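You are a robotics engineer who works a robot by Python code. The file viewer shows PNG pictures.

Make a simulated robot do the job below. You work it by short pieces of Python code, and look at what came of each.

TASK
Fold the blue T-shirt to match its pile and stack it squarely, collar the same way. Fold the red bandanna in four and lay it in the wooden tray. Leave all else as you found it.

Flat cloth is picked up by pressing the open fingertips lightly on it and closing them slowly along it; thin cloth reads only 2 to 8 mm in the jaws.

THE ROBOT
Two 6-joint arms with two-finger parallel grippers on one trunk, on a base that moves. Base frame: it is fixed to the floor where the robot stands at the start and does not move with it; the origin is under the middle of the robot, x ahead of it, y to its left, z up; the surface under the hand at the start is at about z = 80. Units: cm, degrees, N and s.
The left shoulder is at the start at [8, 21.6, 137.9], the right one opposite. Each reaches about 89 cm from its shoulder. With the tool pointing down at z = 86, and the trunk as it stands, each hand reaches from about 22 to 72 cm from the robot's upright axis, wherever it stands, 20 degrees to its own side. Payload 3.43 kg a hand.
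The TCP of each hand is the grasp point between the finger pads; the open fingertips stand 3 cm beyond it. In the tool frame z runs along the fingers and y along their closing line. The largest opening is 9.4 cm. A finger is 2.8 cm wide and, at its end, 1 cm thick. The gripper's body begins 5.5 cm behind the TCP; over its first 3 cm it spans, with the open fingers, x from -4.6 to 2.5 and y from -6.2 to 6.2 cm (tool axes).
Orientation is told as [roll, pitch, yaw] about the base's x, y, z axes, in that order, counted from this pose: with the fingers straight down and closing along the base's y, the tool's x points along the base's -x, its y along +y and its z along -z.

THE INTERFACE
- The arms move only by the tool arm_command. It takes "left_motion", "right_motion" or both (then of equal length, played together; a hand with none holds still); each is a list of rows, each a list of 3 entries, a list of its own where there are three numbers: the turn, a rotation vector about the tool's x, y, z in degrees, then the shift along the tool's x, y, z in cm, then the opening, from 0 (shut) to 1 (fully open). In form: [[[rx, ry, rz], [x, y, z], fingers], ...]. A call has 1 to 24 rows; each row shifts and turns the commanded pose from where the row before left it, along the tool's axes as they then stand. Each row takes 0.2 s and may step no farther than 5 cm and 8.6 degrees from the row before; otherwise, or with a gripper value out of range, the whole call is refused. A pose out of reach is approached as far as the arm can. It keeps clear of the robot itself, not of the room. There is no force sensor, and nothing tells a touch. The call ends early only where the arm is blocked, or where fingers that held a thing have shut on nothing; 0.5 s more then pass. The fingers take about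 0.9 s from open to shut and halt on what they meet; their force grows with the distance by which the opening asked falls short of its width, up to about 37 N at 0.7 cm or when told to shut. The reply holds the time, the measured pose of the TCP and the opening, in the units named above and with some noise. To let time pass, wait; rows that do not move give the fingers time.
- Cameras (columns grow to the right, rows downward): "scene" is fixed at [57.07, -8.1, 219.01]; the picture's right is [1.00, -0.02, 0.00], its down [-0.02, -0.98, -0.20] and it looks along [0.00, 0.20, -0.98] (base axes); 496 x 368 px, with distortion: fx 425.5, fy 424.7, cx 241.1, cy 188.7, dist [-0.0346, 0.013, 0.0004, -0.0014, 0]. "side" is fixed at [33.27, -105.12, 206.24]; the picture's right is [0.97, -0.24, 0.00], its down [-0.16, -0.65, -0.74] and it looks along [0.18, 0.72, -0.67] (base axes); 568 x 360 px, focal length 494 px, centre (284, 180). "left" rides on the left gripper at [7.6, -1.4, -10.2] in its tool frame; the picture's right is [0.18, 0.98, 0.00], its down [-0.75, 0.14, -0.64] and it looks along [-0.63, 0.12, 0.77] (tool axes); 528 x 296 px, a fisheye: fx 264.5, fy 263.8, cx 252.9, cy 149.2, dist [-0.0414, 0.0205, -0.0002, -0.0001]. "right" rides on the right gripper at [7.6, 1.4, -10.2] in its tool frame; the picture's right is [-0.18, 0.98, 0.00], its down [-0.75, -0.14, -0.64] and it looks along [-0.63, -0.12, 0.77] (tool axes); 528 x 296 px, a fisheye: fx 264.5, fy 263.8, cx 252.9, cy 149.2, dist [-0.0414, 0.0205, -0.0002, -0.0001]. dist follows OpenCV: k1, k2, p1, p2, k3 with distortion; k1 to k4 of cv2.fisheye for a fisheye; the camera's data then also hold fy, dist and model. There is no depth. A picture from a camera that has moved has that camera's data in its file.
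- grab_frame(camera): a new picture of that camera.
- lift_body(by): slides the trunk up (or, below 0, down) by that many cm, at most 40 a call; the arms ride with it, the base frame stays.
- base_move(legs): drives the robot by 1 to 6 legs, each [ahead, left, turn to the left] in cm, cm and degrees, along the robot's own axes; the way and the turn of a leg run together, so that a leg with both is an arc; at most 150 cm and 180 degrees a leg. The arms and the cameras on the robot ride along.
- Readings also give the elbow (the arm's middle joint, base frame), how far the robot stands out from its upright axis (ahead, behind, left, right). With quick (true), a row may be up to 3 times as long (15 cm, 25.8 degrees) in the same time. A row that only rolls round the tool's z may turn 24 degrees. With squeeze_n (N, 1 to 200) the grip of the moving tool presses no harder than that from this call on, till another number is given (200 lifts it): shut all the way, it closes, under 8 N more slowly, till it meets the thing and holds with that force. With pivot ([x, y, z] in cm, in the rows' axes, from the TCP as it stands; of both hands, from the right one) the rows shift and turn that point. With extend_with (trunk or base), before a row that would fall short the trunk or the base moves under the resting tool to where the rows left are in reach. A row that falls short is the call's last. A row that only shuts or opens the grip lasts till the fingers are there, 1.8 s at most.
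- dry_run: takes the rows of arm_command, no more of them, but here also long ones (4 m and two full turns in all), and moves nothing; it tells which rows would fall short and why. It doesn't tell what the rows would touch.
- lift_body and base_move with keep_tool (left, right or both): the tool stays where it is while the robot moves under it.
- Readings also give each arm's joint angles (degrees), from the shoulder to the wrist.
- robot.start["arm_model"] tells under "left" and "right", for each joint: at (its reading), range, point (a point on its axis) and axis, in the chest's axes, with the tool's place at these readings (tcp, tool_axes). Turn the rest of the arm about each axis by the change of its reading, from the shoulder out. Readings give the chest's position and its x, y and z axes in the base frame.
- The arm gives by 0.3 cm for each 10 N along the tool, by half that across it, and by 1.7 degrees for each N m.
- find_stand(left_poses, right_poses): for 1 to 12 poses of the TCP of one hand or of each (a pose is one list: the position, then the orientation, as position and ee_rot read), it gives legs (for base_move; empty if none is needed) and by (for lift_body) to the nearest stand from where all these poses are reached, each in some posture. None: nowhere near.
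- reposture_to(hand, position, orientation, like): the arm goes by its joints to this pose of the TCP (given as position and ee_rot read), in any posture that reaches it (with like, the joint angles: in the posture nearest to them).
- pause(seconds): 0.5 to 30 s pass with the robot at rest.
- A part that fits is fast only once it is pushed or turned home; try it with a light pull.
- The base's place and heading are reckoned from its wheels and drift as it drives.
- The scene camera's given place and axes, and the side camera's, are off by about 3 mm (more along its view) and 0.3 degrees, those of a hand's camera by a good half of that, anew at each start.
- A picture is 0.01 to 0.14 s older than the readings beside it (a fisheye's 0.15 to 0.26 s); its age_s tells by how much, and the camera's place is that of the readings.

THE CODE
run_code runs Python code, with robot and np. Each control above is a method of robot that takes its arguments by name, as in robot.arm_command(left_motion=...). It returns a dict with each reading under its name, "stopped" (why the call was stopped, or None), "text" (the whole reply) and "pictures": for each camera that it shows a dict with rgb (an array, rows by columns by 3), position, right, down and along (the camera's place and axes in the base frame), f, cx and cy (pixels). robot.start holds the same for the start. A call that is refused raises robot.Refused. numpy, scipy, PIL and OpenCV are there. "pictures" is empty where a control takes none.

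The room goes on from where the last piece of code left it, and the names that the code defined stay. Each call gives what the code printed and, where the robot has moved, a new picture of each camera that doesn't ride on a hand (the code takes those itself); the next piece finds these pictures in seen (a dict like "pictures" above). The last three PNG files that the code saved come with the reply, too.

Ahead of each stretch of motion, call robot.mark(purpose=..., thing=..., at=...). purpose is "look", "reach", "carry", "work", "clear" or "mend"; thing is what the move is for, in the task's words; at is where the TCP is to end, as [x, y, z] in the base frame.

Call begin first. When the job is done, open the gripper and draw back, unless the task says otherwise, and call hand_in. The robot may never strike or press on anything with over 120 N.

Request:
begin()

```text
The code runs in /workdir/runs/start0.
t: 0.0
left_position: [45.22, 22.1, 91.2]
left_ee_rot: [0.0, 0.0, 0.0]
left_opening: 9.39
left_joint angles: [0.8, 4.8, 0.0, 109.3, 0.0, -114.1, -0.8]
left_elbow: [14.7, 21.7, 102.1]
right_position: [57.56, -27.5, 95.61]
right_ee_rot: [0.0, 0.0, 0.0]
right_opening: 9.39
right_joint angles: [6.8, 26.0, 0.0, 87.2, 0.0, -113.2, -6.8]
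right_elbow: [27.1, -23.8, 107.0]
trunk travel left (down, up): [-71.1, 12.9]
robot x, y, heading: [0.09, -0.07, -0.1]
stands out: [62.0, 33.0, 30.0, 34.0]
chest position: [0.03, -0.0, 137.92]
chest axes: [[1.0, 0.0, -0.0002], [0.0, 1.0, 0.0], [0.0002, 0.0, 1.0]]
at 0 s; pictures: scene, side
```

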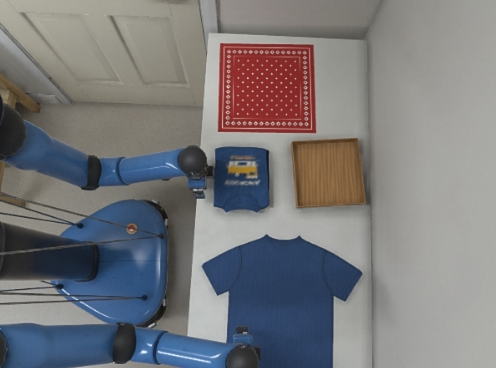

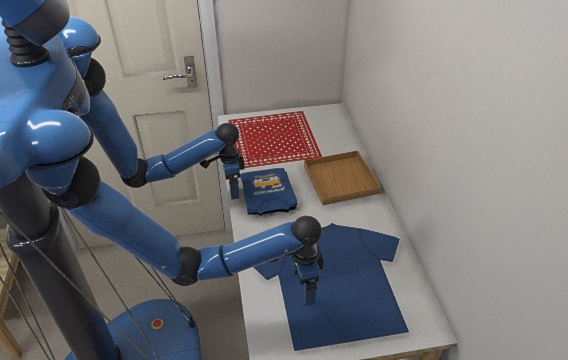

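```python
from PIL import Image
import cv2, json
print(robot.start.keys())
for k,v in robot.start.items():
    if k!='pictures': print(k, v)
for c,p in robot.start['pictures'].items():
    print(c, {k:(v if k!='rgb' else v.shape) for k,v in p.items()})
def up(img,name,s=3,box=None):
    if box: img=img[box[1]:box[3],box[0]:box[2]]
    Image.fromarray(cv2.resize(img,None,fx=s,fy=s,interpolation=cv2.INTER_CUBIC)).save(name)
P0=robot.start['pictures']
up(P0['scene']['rgb'],'a.png',4,(170,20,400,368))
up(P0['side']['rgb'],'b.png',4,(200,90,480,360))
```

```text
dict_keys(['stopped', 'text', 't', 'left_position', 'left_ee_rot', 'left_opening', 'left_joint angles', 'left_elbow', 'right_position', 'right_ee_rot', 'right_opening', 'right_joint angles', 'right_elbow', 'trunk travel left (down, up)', 'robot x, y, heading', 'stands out', 'chest position', 'chest axes', 'pictures', 'arm_model'])
stopped None
text t: 0.0
left_position: [45.22, 22.1, 91.2]
left_ee_rot: [0.0, 0.0, 0.0]
left_opening: 9.39
left_joint angles: [0.8, 4.8, 0.0, 109.3, 0.0, -114.1, -0.8]
left_elbow: [14.7, 21.7, 102.1]
right_position: [57.56, -27.5, 95.61]
right_ee_rot: [0.0, 0.0, 0.0]
right_opening: 9.39
right_joint angles: [6.8, 26.0, 0.0, 87.2, 0.0, -113.2, -6.8]
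right_elbow: [27.1, -23.8, 107.0]
trunk travel left (down, up): [-71.1, 12.9]
robot x, y, heading: [0.09, -0.07, -0.1]
stands out: [62.0, 33.0, 30.0, 34.0]
chest position: [0.03, -0.0, 137.92]
chest axes: [[1.0, 0.0, -0.0002], [0.0, 1.0, 0.0], [0.0002, 0.0, 1.0]]
t 0.0
left_position [45.22, 22.1, 91.2]
left_ee_rot [0.0, 0.0, 0.0]
left_opening 9.39
left_joint angles [0.8, 4.8, 0.0, 109.3, 0.0, -114.1, -0.8]
left_elbow [14.7, 21.7, 102.1]
right_position [57.56, -27.5, 95.61]
right_ee_rot [0.0, 0.0, 0.0]
right_opening 9.39
right_joint angles [6.8, 26.0, 0.0, 87.2, 0.0, -113.2, -6.8]
right_elbow [27.1, -23.8, 107.0]
trunk travel left (down, up) [-71.1, 12.9]
robot x, y, heading [0.09, -0.07, -0.1]
stands out [62.0, 33.0, 30.0, 34.0]
chest position [0.03, -0.0, 137.92]
chest axes [[1.0, 0.0, -0.0002], [0.0, 1.0, 0.0], [0.0002, 0.0, 1.0]]
arm_model {'left': {'at': [0.84, 4.78, 0.0, 109.34, 0.0, -114.11, -0.84], 'range': [[-107.0, 107.0], [-66.0, 124.0], [0.0, 0.0], [2.0, 147.0], [-164.0, 164.0], [-115.0, 115.0], [-172.0, 172.0]], 'point': [[7.97, 21.56, 10.21], [7.97, 21.56, 0.02], [8.88, 21.58, -10.81], [14.68, 21.66, -35.79], [25.47, 21.82, -35.01], [45.17, 22.11, -26.18], [45.18, 22.11, -33.18]], 'axis': [[-0.0002, 0.0, 1.0], [0.0146, -0.9999, 0.0], [0.0, 0.0, 0.0], [0.0146, -0.9999, 0.0], [-0.9125, -0.0133, -0.4089], [0.0146, -0.9999, 0.0001], [-0.0005, 0.0, 1.0]], 'slides': [False, False, False, False, False, False, False], 'tcp': [45.18, 22.11, -46.68], 'tool_axes': [[-1.0, 0.0001, -0.0005], [0.0001, 1.0, 0.0], [0.0005, 0.0, -1.0]]}, 'right': {'at': [6.82, 26.04, 0.0, 87.22, -0.03, -113.21, -6.82], 'range': [[-107.0, 107.0], [-66.0, 124.0], [0.0, 0.0], [2.0, 147.0], [-164.0, 164.0], [-115.0, 115.0], [-172.0, 172.0]], 'point': [[7.97, -21.56, 10.21], [7.97, -21.56, 0.02],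 [12.71, -22.13, -9.74], [27.08, -23.85, -30.91], [37.8, -25.13, -30.3], [57.49, -27.49, -21.76], [57.5, -27.49, -28.76]], 'axis': [[0.0002, 0.0, -1.0], [-0.1188, -0.9929, 0.0], [0.0, 0.0, 0.0], [-0.1188, -0.9929, 0.0], [0.9121, -0.1091, 0.3951], [-0.119, -0.9929, 0.0005], [0.001, -0.0006, -1.0]], 'slides': [False, False, False, False, False, False, False], 'tcp': [57.51, -27.5, -42.26], 'tool_axes': [[-1.0, 0.0003, -0.001], [0.0003, 1.0, -0.0006], [0.001, -0.0006, -1.0]]}}
scene {'position': array([ 57.07,  -8.1 , 219.01]), 'right': array([ 0.9998, -0.019 ,  0.    ]), 'down': array([-0.0186, -0.9789, -0.2035]), 'along': array([ 0.0039,  0.2034, -0.9791]), 'f': 425.5, 'cx': 241.1, 'cy': 188.7, 'fy': 424.7, 'dist': array([-0.0346,  0.013 ,  0.0004, -0.0014,  0.    ]), 'model': 'radial', 'age_s': 0.097, 'rgb': (368, 496, 3)}
right {'position': array([ 49.91, -26.07, 105.84]), 'right': array([ 1.841e-01,  9.829e-01, -2.000e-04]), 'down': array([ 0.7527, -0.1409,  0.6432]), 'along': array([ 0.6321, -0.1185, -0.7657]), 'f': 264.5, 'cx': 252.9, 'cy': 149.2, 'fy': 263.8, 'dist': array([-0.0414,  0.0205, -0.0002, -0.0001]), 'model': 'fisheye', 'age_s': 0.21, 'rgb': (296, 528, 3)}
left {'position': array([ 37.56,  20.6 , 101.52]), 'right': array([-1.841e-01,  9.829e-01,  2.000e-04]), 'down': array([0.753 , 0.1409, 0.6427]), 'along': array([ 0.6317,  0.1185, -0.7661]), 'f': 264.5, 'cx': 252.9, 'cy': 149.2, 'fy': 263.8, 'dist': array([-0.0414,  0.0205, -0.0002, -0.0001]), 'model': 'fisheye', 'age_s': 0.243, 'rgb': (296, 528, 3)}
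side {'position': array([  33.27, -105.12,  206.24]), 'right': array([ 0.9713, -0.2377,  0.    ]), 'down': array([-0.1599, -0.6537, -0.7397]), 'along': array([ 0.1758,  0.7185, -0.6729]), 'f': 494.5, 'cx': 284.0, 'cy': 180.0, 'age_s': 0.065, 'rgb': (360, 568, 3)}
at 0 s; pictures: a.png, b.png
```

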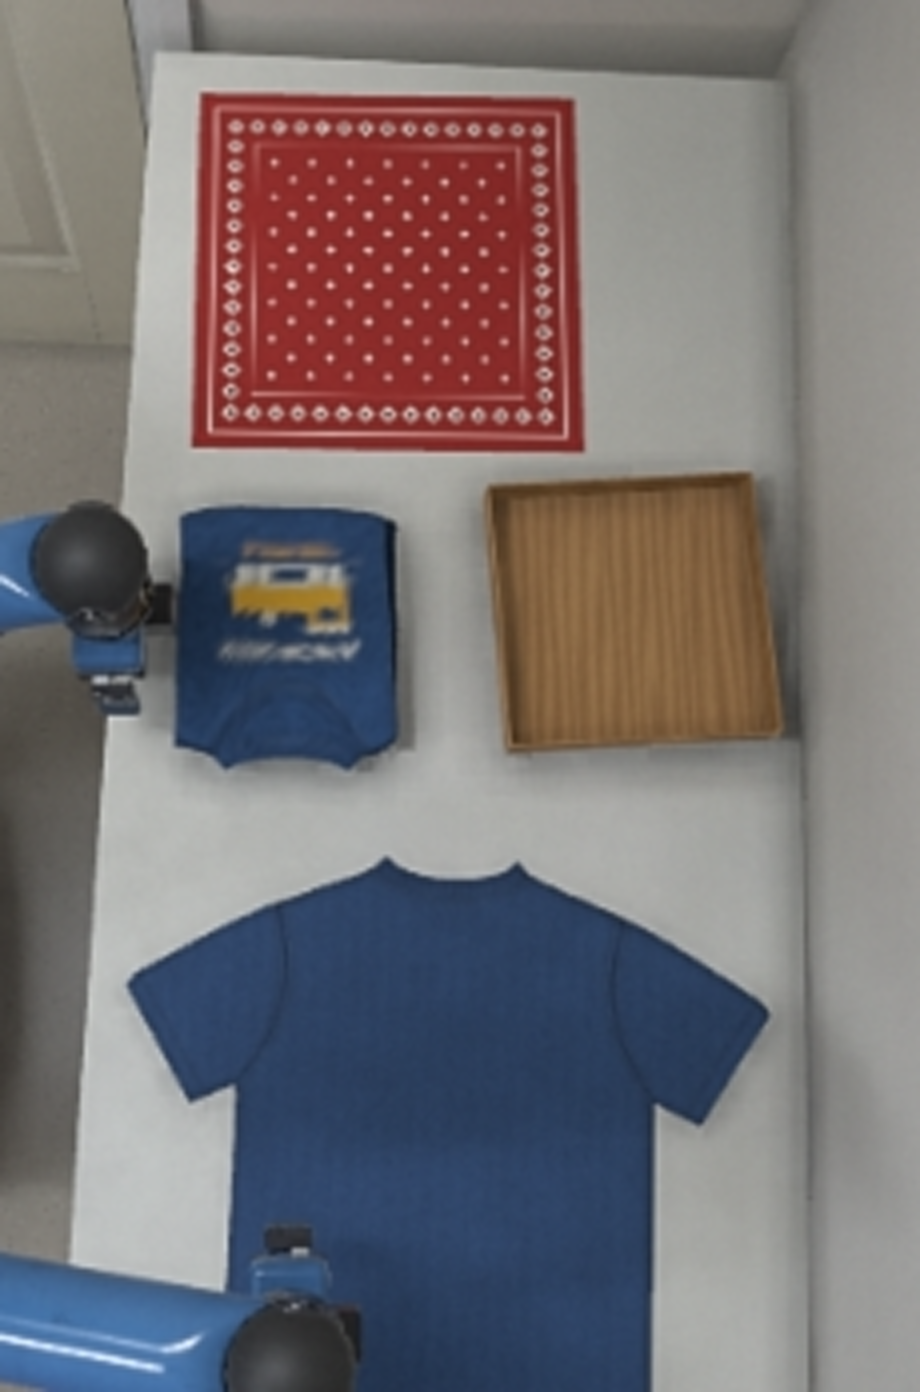

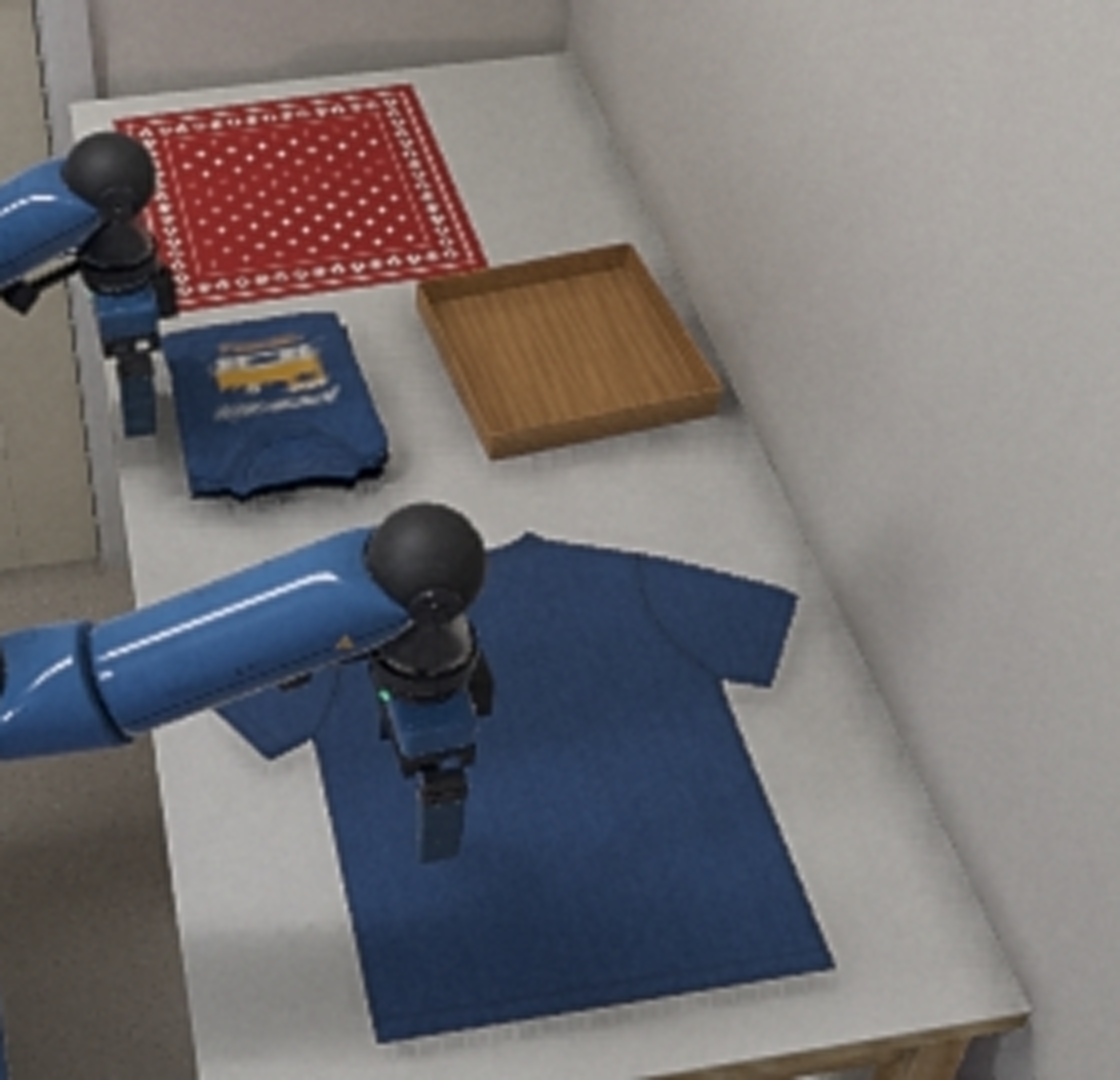

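```python
from scipy.spatial.transform import Rotation as Rot
def camR(p): return np.array([p['right'],p['down'],p['along']])
def Kmat(p): return np.array([[p['f'],0,p['cx']],[0,p.get('fy',p['f']),p['cy']],[0,0,1.]])
def proj(p,X):
    X=np.asarray(X,float); sh=X.shape[:-1]
    Y=(X.reshape(-1,3)-p['position'])@camR(p).T
    x=Y[:,0]/Y[:,2]; y=Y[:,1]/Y[:,2]
    m=p.get('model')
    if m=='radial':
        k1,k2,p1,p2,k3=p['dist']; r2=x*x+y*y; c=1+k1*r2+k2*r2**2+k3*r2**3
        x,y=x*c+2*p1*x*y+p2*(r2+2*x*x), y*c+p1*(r2+2*y*y)+2*p2*x*y
    elif m=='fisheye':
        rr=np.hypot(Y[:,0],Y[:,1])+1e-12; th=np.arctan2(rr,Y[:,2]); k=p['dist']
        td=th*(1+k[0]*th**2+k[1]*th**4+k[2]*th**6+k[3]*th**8)
        x=Y[:,0]/rr*td; y=Y[:,1]/rr*td
    return np.stack([x*p['f']+p['cx'],y*p.get('fy',p['f'])+p['cy']],-1).reshape(*sh,2)
def ray(p,uv):
    uv=np.array(uv,float).reshape(1,1,2); m=p.get('model')
    if m=='radial': n=cv2.undistortPoints(uv,Kmat(p),np.array(p['dist']))[0,0]
    elif m=='fisheye': n=cv2.fisheye.undistortPoints(uv,Kmat(p),np.array(p['dist']))[0,0]
    else: n=np.array([(uv[0,0,0]-p['cx'])/p['f'],(uv[0,0,1]-p['cy'])/p['f']])
    d=np.array([n[0],n[1],1])@camR(p); return d/np.linalg.norm(d)
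def onz(p,uv,z):
    d=ray(p,uv); o=np.array(p['position']); return o+d*(z-o[2])/d[2]
def tri(*obs):
    A=np.zeros((3,3)); b=np.zeros(3)
    for p,uv in obs:
        d=ray(p,uv); M=np.eye(3)-np.outer(d,d); A+=M; b+=M@p['position']
    X=np.linalg.solve(A,b)
    return X.round(2),[np.round(proj(p,X)-uv,1) for p,uv in obs]
def top(p,z,xr,yr,s=8,name=None,grid=True,pts=()):
    xs=np.arange(xr[0],xr[1],1/s); ys=np.arange(yr[1],yr[0],-1/s)
    X,Y=np.meshgrid(xs,ys); uv=proj(p,np.stack([X,Y,np.full_like(X,z)],-1)).astype(np.float32)
    im=cv2.remap(p['rgb'],uv[...,0],uv[...,1],cv2.INTER_CUBIC)
    if grid:
        ov=im.copy()
        for x in range(int(np.ceil(xr[0]/5))*5,int(xr[1]),5):
            u=int(round((x-xr[0])*s)); cv2.line(ov,(u,0),(u,im.shape[0]),(255,255,0),1)
        for y in range(int(np.ceil(yr[0]/5))*5,int(yr[1]),5):
            v=int(round((yr[1]-y)*s)); cv2.line(ov,(0,v),(im.shape[1],v),(255,255,0),1)
        im=cv2.addWeighted(ov,0.25,im,0.75,0)
        for x in range(int(np.ceil(xr[0]/5))*5,int(xr[1]),5):
            cv2.putText(im,str(x),(int((x-xr[0])*s)-8,12),0,0.4,(0,255,0),1)
        for y in range(int(np.ceil(yr[0]/5))*5,int(yr[1]),5):
            cv2.putText(im,str(y),(2,int((yr[1]-y)*s)+4),0,0.4,(0,255,0),1)
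    for q in pts: cv2.circle(im,(int((q[0]-xr[0])*s),int((yr[1]-q[1])*s)),3,(255,0,255),-1)
    if name: Image.fromarray(im).save(name)
    return im
S,D=P0['scene'],P0['side']
def sa(u,v): return (170+(u+.5)/4-.5,20+(v+.5)/4-.5)
def sb(u,v): return (200+(u+.5)/4-.5,90+(v+.5)/4-.5)
for n,a,b in [('band far L',(201,93),(114,120)),('band far R',(575,99),(412,85)),('band nearR',(585,452),(488,265)),('tableL',(155,52),(70,103)),('sleeveR top',(770,1015),(797,597)),('sleeveR bot',(700,1126),(770,688)),('armpitR',(655,1105),(724,683)),('collarR',(518,862),(528,533)),('armpit L',(236,1085),(314,740)),('sleeveL bot',(190,1102),(272,759)),('tray1',(487,487),(417,285)),('tray2',(752,473),(630,243)),('tray3',(783,735),(722,392)),('tray4',(507,751),(490,436)),('pile collarL',(226,769),(240,499)),('pile collarR',(351,770),(352,485)),('pile cornerL',(176,745),(192,494))]:
    print(n,tri((S,sa(*a)),(D,sb(*b))))
top(S,80,(35,105),(-50,85),8,'a.png'); top(D,80,(35,105),(-60,85),8,'b.png')
Image.fromarray(np.vstack([cv2.resize(P0[c]['rgb'],None,fx=2,fy=2,interpolation=cv2.INTER_CUBIC) for c in('left','right')])).save('c.png')
```

```text
band far L (array([51.47, 75.12, 79.16]), [array([1.4, 0.4]), array([-1.2, -0.2])])
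band far R (array([85.42, 74.27, 78.74]), [array([1.1, 0.2]), array([-0.9, -0. ])])
band nearR (array([83.96, 39.9 , 80.17]), [array([0.8, 0.2]), array([-0.7,  0. ])])
tableL (array([47.25, 79.28, 79.31]), [array([1.2, 0.4]), array([-1. , -0.2])])
sleeveR top (array([96.4 , -7.92, 79.93]), [array([1. , 0.3]), array([-1. ,  0.1])])
sleeveR bot (array([ 90.21, -16.49,  80.17]), [array([1.3, 0.4]), array([-1.3,  0.1])])
armpitR (array([ 86.9 , -14.83,  79.76]), [array([1.6, 0.4]), array([-1.6,  0.2])])
collarR (array([76.78,  4.84, 79.47]), [array([1.3, 0.3]), array([-1.3,  0.1])])
armpit L (array([ 53.51, -12.54,  79.96]), [array([1.5, 0.4]), array([-1.6, -0. ])])
sleeveL bot (array([ 49.87, -13.78,  80.31]), [array([1.6, 0.4]), array([-1.6, -0.1])])
tray1 (array([75.29, 36.13, 82.38]), [array([1.4, 0.3]), array([-1.2,  0. ])])
tray2 (array([97.58, 36.93, 82.67]), [array([1.1, 0.2]), array([-0.9,  0.1])])
tray3 (array([98.37, 14.5 , 82.64]), [array([0.9, 0.2]), array([-0.8,  0.1])])
tray4 (array([75.77, 13.48, 83.29]), [array([1.3, 0.3]), array([-1.2,  0. ])])
pile collarL (array([52.97, 12.69, 81.75]), [array([1.2, 0.3]), array([-1.1, -0.1])])
pile collarR (array([63.07, 12.52, 81.16]), [array([0.9, 0.2]), array([-0.8, -0. ])])
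pile cornerL (array([48.99, 14.8 , 81.25]), [array([1.5, 0.4]), array([-1.4, -0.1])])
at 0 s; pictures: a.png, b.png, c.png
```

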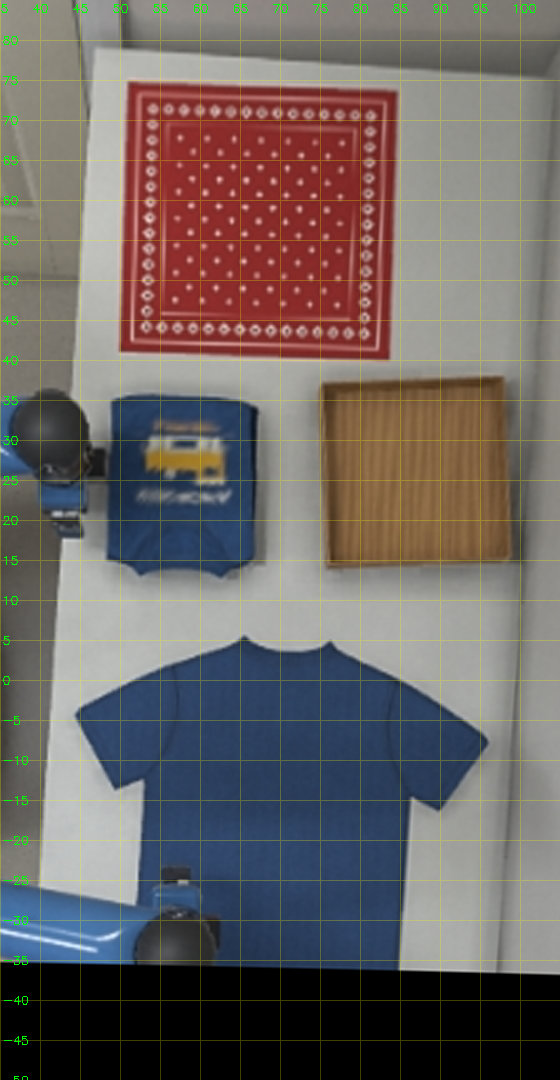

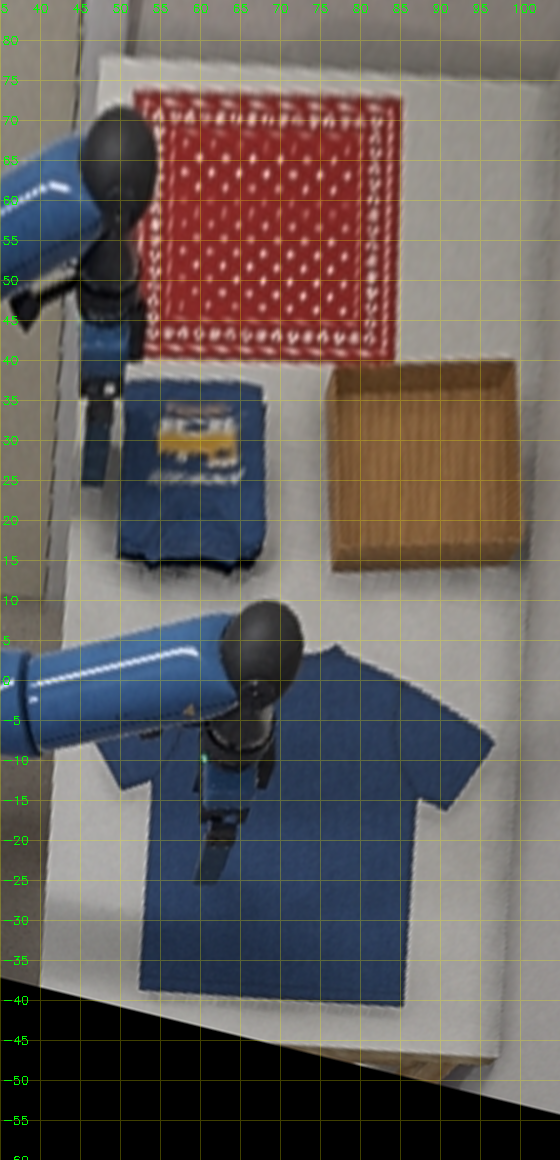

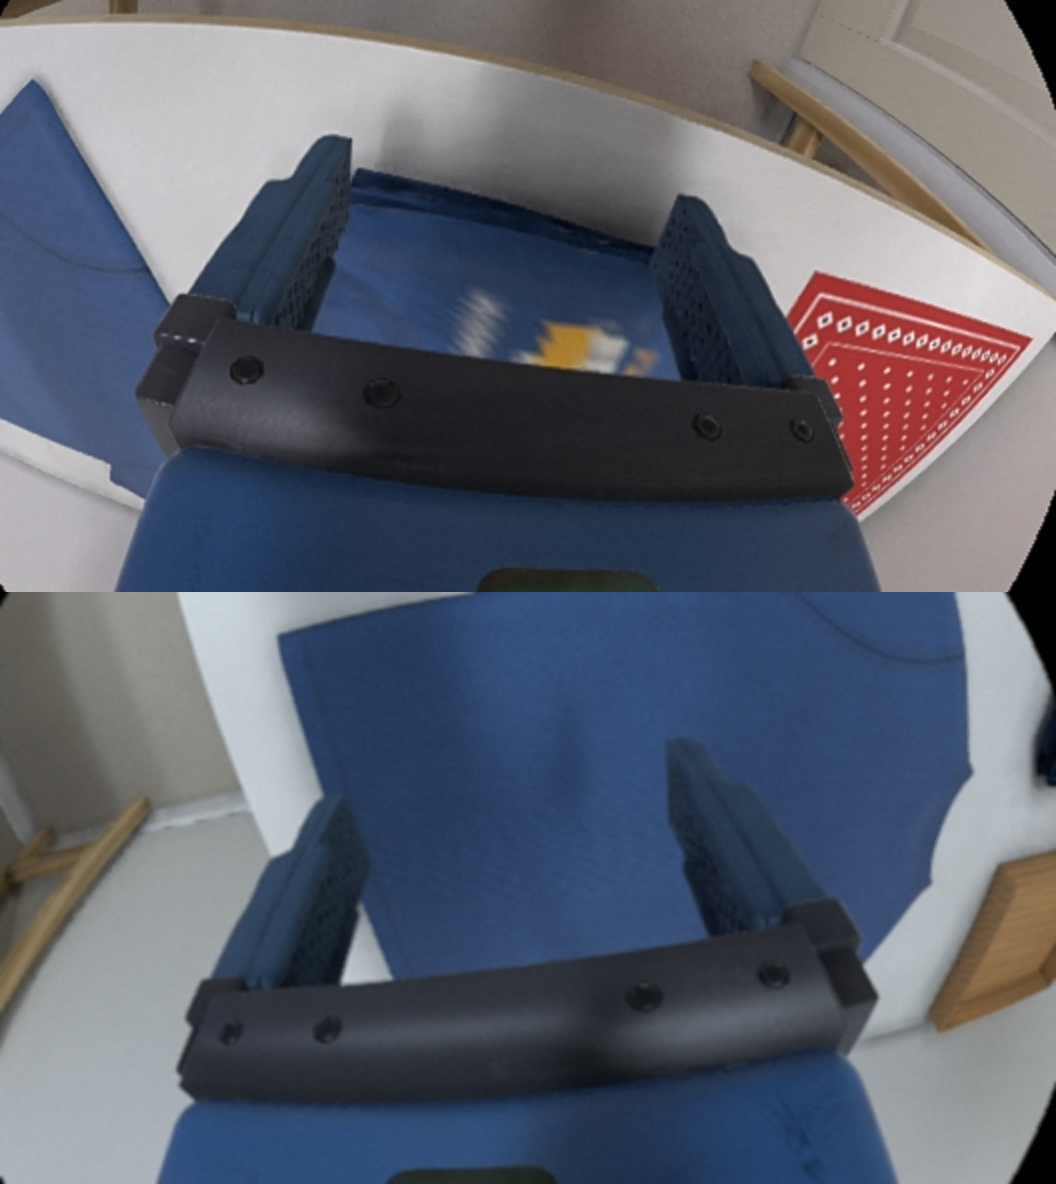

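```python
L0,R0=P0['left'],P0['right']
up(L0['rgb'],'a.png',3); up(R0['rgb'],'b.png',3)
im1=cv2.resize(S['rgb'][135:225,200:290],None,fx=8,fy=8,interpolation=cv2.INTER_CUBIC)
im2=cv2.resize(D['rgb'][150:240,225:315],None,fx=8,fy=8,interpolation=cv2.INTER_CUBIC)
g=lambda im:(255*(im/255.)**0.6).astype(np.uint8)
Image.fromarray(g(np.hstack([im1,im2]))).save('c.png')
```

```text
at 0 s; pictures: a.png, b.png, c.png
```

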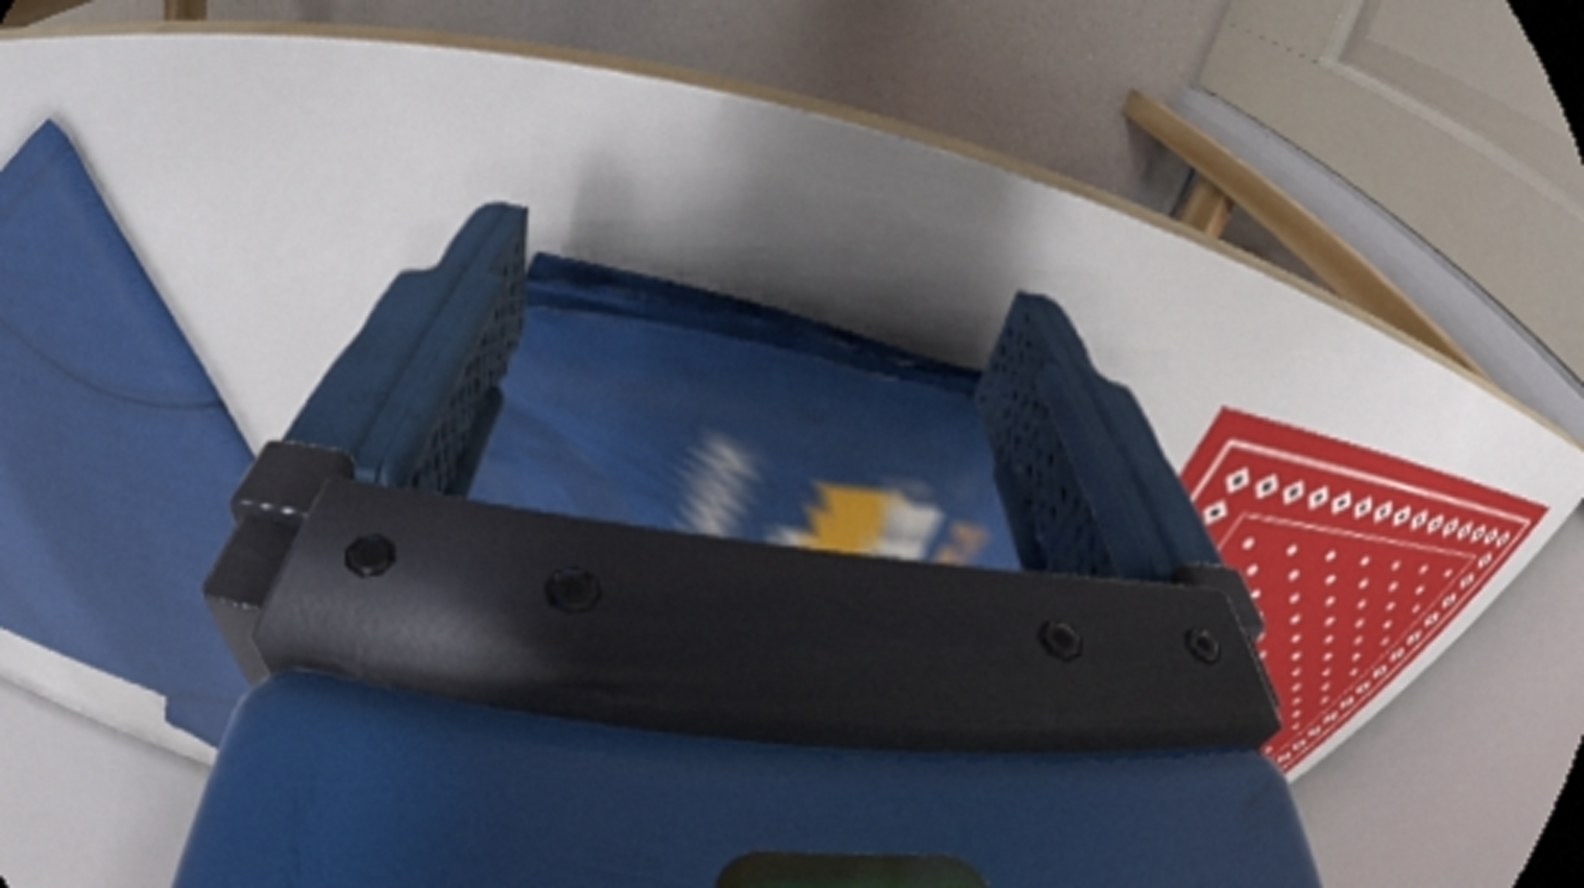

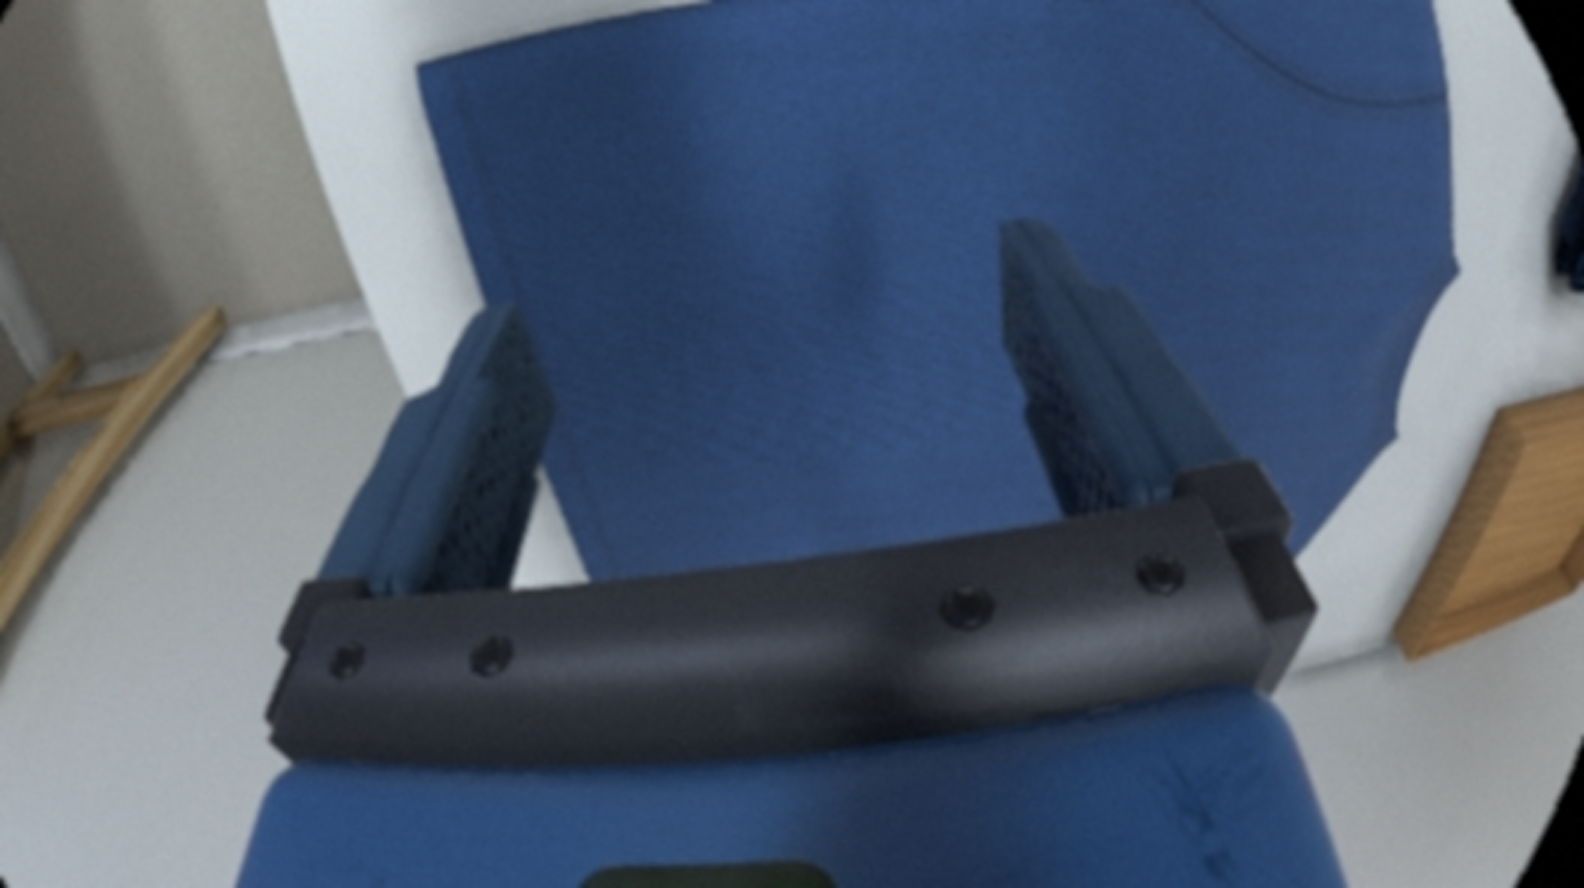

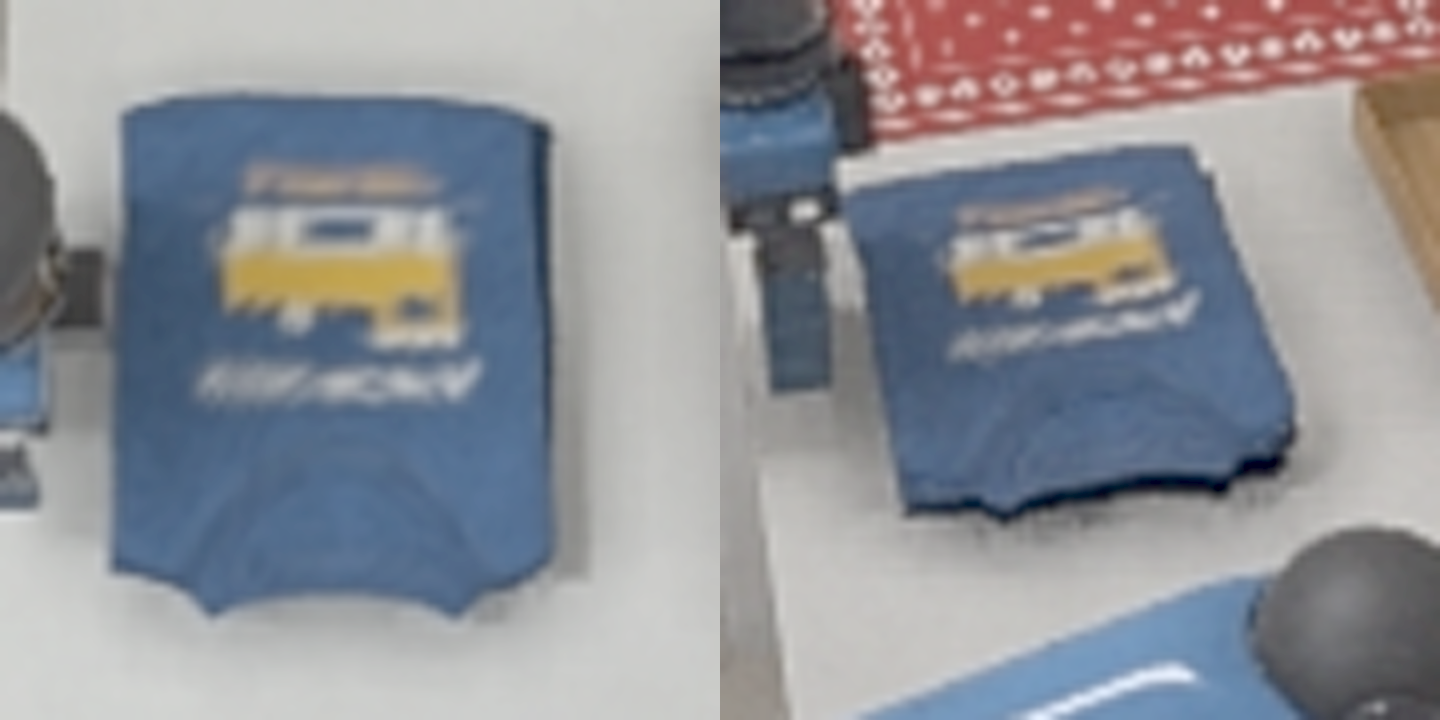

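```python
from scipy.optimize import least_squares
def h3(u,v): return ((u+.5)/3-.5,(v+.5)/3-.5)
obs={
'bFL':dict(S=sa(201,93),D=sb(114,120),L=h3(1550,508)),
'bFR':dict(S=sa(575,99),D=sb(412,85)),
'bNR':dict(S=sa(585,452),D=sb(488,265)),
'bNL':dict(S=sa(191,447),L=h3(1223,405)),
'slRt':dict(S=sa(770,1015),D=sb(797,597)),
'slRb':dict(S=sa(700,1126),D=sb(770,688),L=h3(166,720)),
'apR':dict(S=sa(655,1105),D=sb(724,683),L=h3(165,696)),
'coR':dict(S=sa(518,862),D=sb(528,533),R=h3(1397,437)),
'coL':dict(S=sa(387,856),R=h3(1461,270)),
'apL':dict(S=sa(236,1085),D=sb(314,740)),
'slLb':dict(S=sa(190,1102),D=sb(272,759)),
'slLt':dict(S=sa(127,985),L=h3(49,119)),
'hemL':dict(D=sb(377,1042),R=h3(417,66)),
'hemR':dict(D=sb(834,966)),
'seamL':dict(S=sa(280,904),L=h3(222,402),R=h3(1446,96)),
}
cams0=dict(S=S,D=D,L=L0,R=R0)
def adj(p,v):
    q=dict(p); Rm=Rot.from_rotvec(np.radians(v[3:])).as_matrix()
    q['position']=np.array(p['position'])+v[:3]
    for k in('right','down','along'): q[k]=Rm@np.array(p[k])
    return q
names=list(obs)
x0=np.concatenate([np.zeros(24),[80]]+[onz(cams0[list(obs[n])[0]],list(obs[n].values())[0],80)[:2] for n in names])
def res(x):
    r=[]; cs={}
    for i,c in enumerate('SDLR'):
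        v=x[6*i:6*i+6]; cs[c]=adj(cams0[c],v); s=.3 if c in 'SD' else .17
        r+=list(v/s)
    for j,n in enumerate(names):
        X=np.array([*x[25+2*j:27+2*j],x[24]+(0 if n[0]=='b' else .3)])
        for c,uv in obs[n].items(): r+=list((proj(cs[c],X)-uv)/(.4 if c in 'SD' else .9))
    return np.array(r)
sol=least_squares(res,x0); x=sol.x
print(x[:24].reshape(4,6).round(2),x[24],np.sqrt(np.linalg.inv(sol.jac.T@sol.jac)[24,24]),np.abs(sol.fun).max(),sol.cost)
PT={n:x[25+2*j:27+2*j] for j,n in enumerate(names)}
for n in PT: print(n,PT[n].round(2))
ADJ={'scene':x[:6],'side':x[6:12]}
def fix(p,c): return adj(p,ADJ[c]) if c in ADJ else p
def grab(c): 
    r=robot.grab_frame(camera=c); return fix(r['pictures'][c],c)
Sc,Dc=fix(S,'scene'),fix(D,'side')
for n,a,b in [('tray1',(487,487),(417,285)),('tray2',(752,473),(630,243)),('tray3',(783,735),(722,392)),('tray4',(507,751),(490,436)),('pile collarL',(226,769),(240,499)),('pile collarR',(351,770),(352,485)),('pile cornerL',(176,745),(192,494))]:
    print(n,tri((Sc,sa(*a)),(Dc,sb(*b))))
top(Sc,81.8,(42,104),(5,42),18,'a.png');top(Sc,80,(38,104),(-38,10),16,'b.png')
```

```text
[[ 0.07  0.06 -0.06  0.02 -0.15  0.23]
 [-0.08 -0.12  0.07  0.13  0.05  0.17]
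 [ 0.18 -0.04 -0.01 -0.05 -0.01  0.  ]
 [-0.18  0.05  0.01  0.04  0.07  0.04]] 79.81238625063271 0.1629763011029007 1.8753654586706858 12.2505996164716
bFL [51.14 74.95]
bFR [84.92 73.92]
bNR [83.94 40.52]
bNL [50.11 41.23]
slRt [96.4  -7.53]
slRb [ 90.33 -16.06]
apR [ 86.86 -14.52]
coR [76.64  4.98]
coL [65.99  5.76]
apL [ 53.53 -12.32]
slLb [ 49.9  -13.48]
slLt [44.79 -4.34]
hemL [ 52.03 -38.29]
hemR [ 84.99 -40.29]
seamL [57.12  1.99]
tray1 (array([75.09, 36.28, 82.8 ]), [array([0.2, 0.1]), array([-0.2, -0. ])])
tray2 (array([97.33, 37.16, 83.12]), [array([-0.1,  0. ]), array([ 0.1, -0. ])])
tray3 (array([98.23, 14.83, 82.96]), [array([-0.3, -0. ]), array([ 0.2, -0.1])])
tray4 (array([75.67, 13.72, 83.58]), [array([0., 0.]), array([-0., -0.])])
pile collarL (array([52.89, 12.85, 82.02]), [array([-0.2, -0. ]), array([ 0.2, -0. ])])
pile collarR (array([62.99, 12.72, 81.44]), [array([-0.5, -0.1]), array([ 0.4, -0. ])])
pile cornerL (array([48.91, 14.94, 81.51]), [array([0.1, 0.1]), array([-0.1, -0. ])])
at 0 s; pictures: a.png, b.png
```

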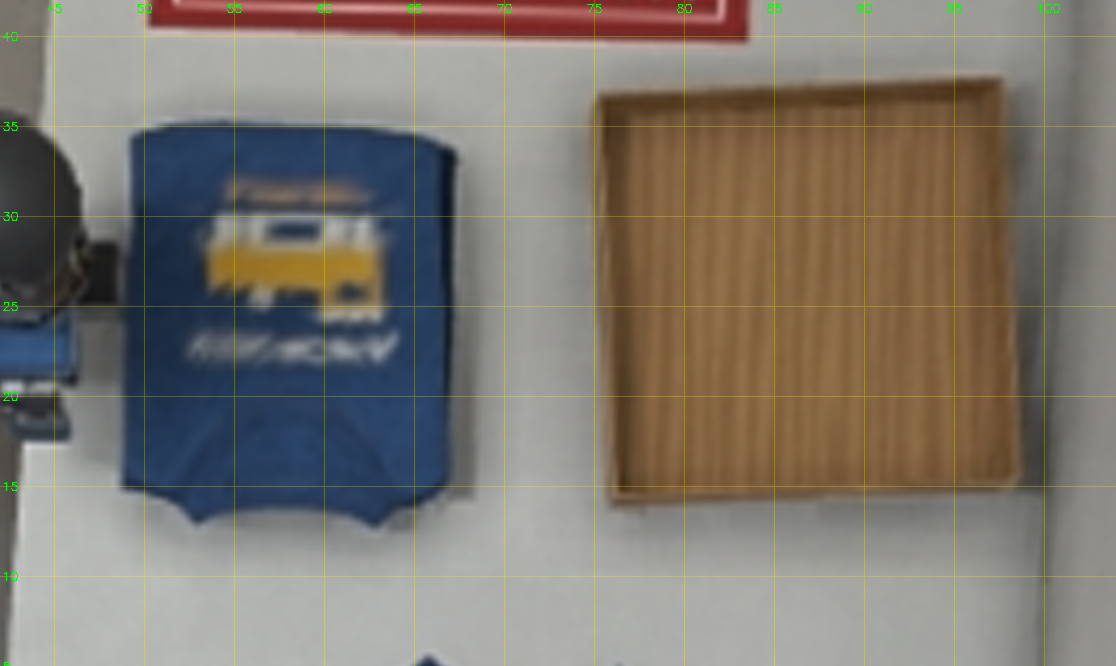

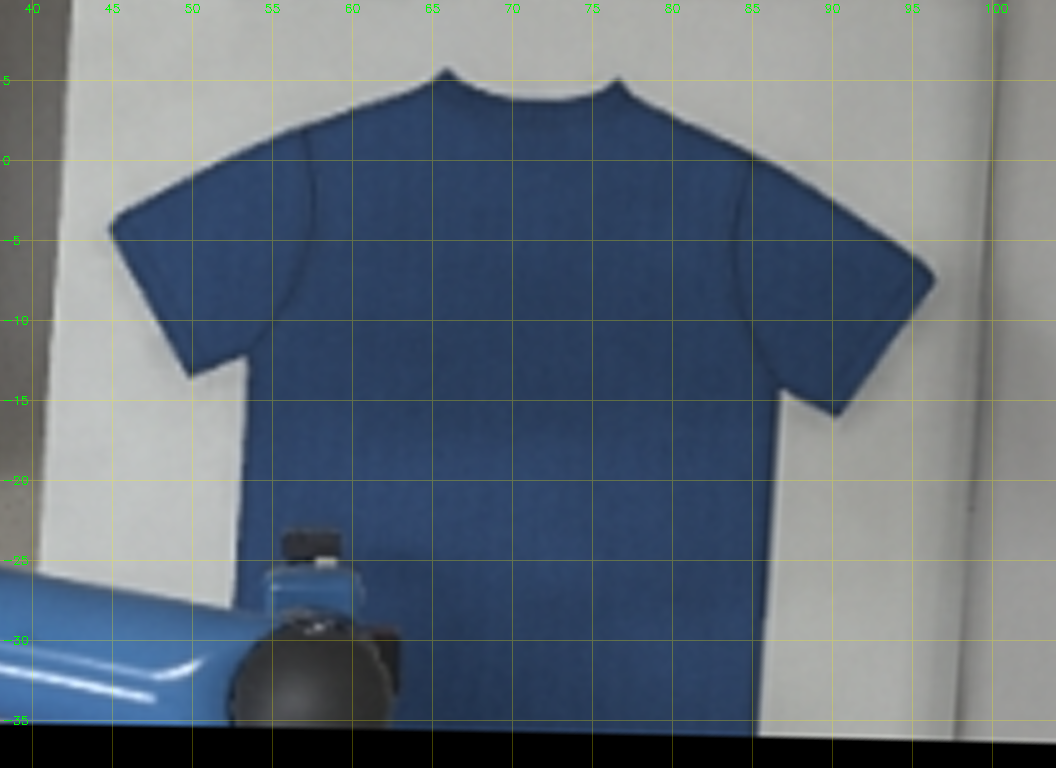

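```python
AM=robot.start['arm_model']
R0t=np.diag([-1.,1,-1])
def RT(rpy): return Rot.from_euler('xyz',rpy,degrees=True).as_matrix()@R0t
def rpy_of(R): return Rot.from_matrix(R@R0t).as_euler('xyz',degrees=True)
def fk(h,q):
    m=AM[h]; R=np.eye(3); t=np.zeros(3); pts=[]
    for i in range(7):
        p=np.array(m['point'][i]); pts.append(R@p+t)
        a=np.array(m['axis'][i])
        if np.linalg.norm(a)<.5: continue
        Ri=Rot.from_rotvec(a/np.linalg.norm(a)*np.radians(q[i]-m['at'][i])).as_matrix()
        t=R@(p-Ri@p)+t; R=R@Ri
    return R@np.array(m['tcp'])+t, R@np.array(m['tool_axes']).T, pts
def ik(h,p,R,stand,q0=None):
    # stand: x,y,heading,chest z
    Rb=Rot.from_euler('z',stand[2],degrees=True).as_matrix()
    pl=Rb.T@(np.array(p)-[stand[0],stand[1],stand[3]]); Rl=Rb.T@R
    idx=[0,1,3,4,5,6]; rg=np.array(AM[h]['range'])[idx]
    q0=np.array(AM[h]['at'] if q0 is None else q0,float)
    def f(v):
        q=np.zeros(7); q[idx]=v; a,b,_=fk(h,q)
        return np.r_[a-pl,20*Rot.from_matrix(b.T@Rl).as_rotvec()]
    s=least_squares(f,np.clip(q0[idx],rg[:,0]+.1,rg[:,1]-.1),bounds=(rg[:,0],rg[:,1]))
    q=np.zeros(7); q[idx]=s.x
    pts=[Rb@a+[stand[0],stand[1],stand[3]] for a in fk(h,q)[2]]
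    return q,np.linalg.norm(s.fun),pts
TH=-3.6; U=np.array([np.cos(np.radians(TH)),np.sin(np.radians(TH)),0]); V=np.array([-U[1],U[0],0]); O=np.array([68.55,-39.3,0])
def sh(u,v,z): return O+u*U+v*V+[0,0,z]
for n in PT: 
    d=np.r_[PT[n],0]-O; print(n,round(d@U,2),round(d@V,2))
up(S['rgb'],'a.png',3,(0,0,260,368)); up(D['rgb'],'b.png',3,(0,0,400,360))
print('base front',onz(Sc,(168,270),15),onz(Sc,(168,270),25),'door foot',onz(Sc,(100,104),0),onz(Sc,(200,107),0))
print('table', [onz(Sc,sa(*a),80).round(1) for a in [(155,52),(70,1260),(785,80),(808,1300)]], onz(Dc,sb(1030,1012),80))
r=robot.dry_run(left_motion=[[[0,-20,0],[-5,0,0],0.5]]); print(r)
```

```text
bFL -24.55 112.93
bFR 9.22 114.02
bNR 10.35 80.63
bNL -23.46 79.21
slRt 25.8 33.45
slRb 20.28 24.56
apR 16.72 25.88
coR 5.29 44.7
coL -5.39 44.81
apL -16.69 25.98
slLb -20.23 24.59
slLt -25.91 33.4
hemL -16.55 -0.03
hemR 16.47 0.05
seamL -14.0 40.49
base front [23.31228531 -4.29140877 15.        ] [24.9708724  -4.47514536 25.        ] door foot [-18.45301598  86.36000369   0.        ] [36.58582207 83.70134468  0.        ]
table [array([47., 79., 80.]), array([ 40.4, -25.5,  80. ]), array([104.1,  75.7,  80. ]), array([ 98. , -29.5,  80. ])] [ 96.82953312 -46.76770498  80.        ]
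{'stopped': None, 'text': 'every row is in reach', 'every row is in reach': '', 'pictures': {}}
at 0 s; pictures: scene, side, a.png, b.png
```

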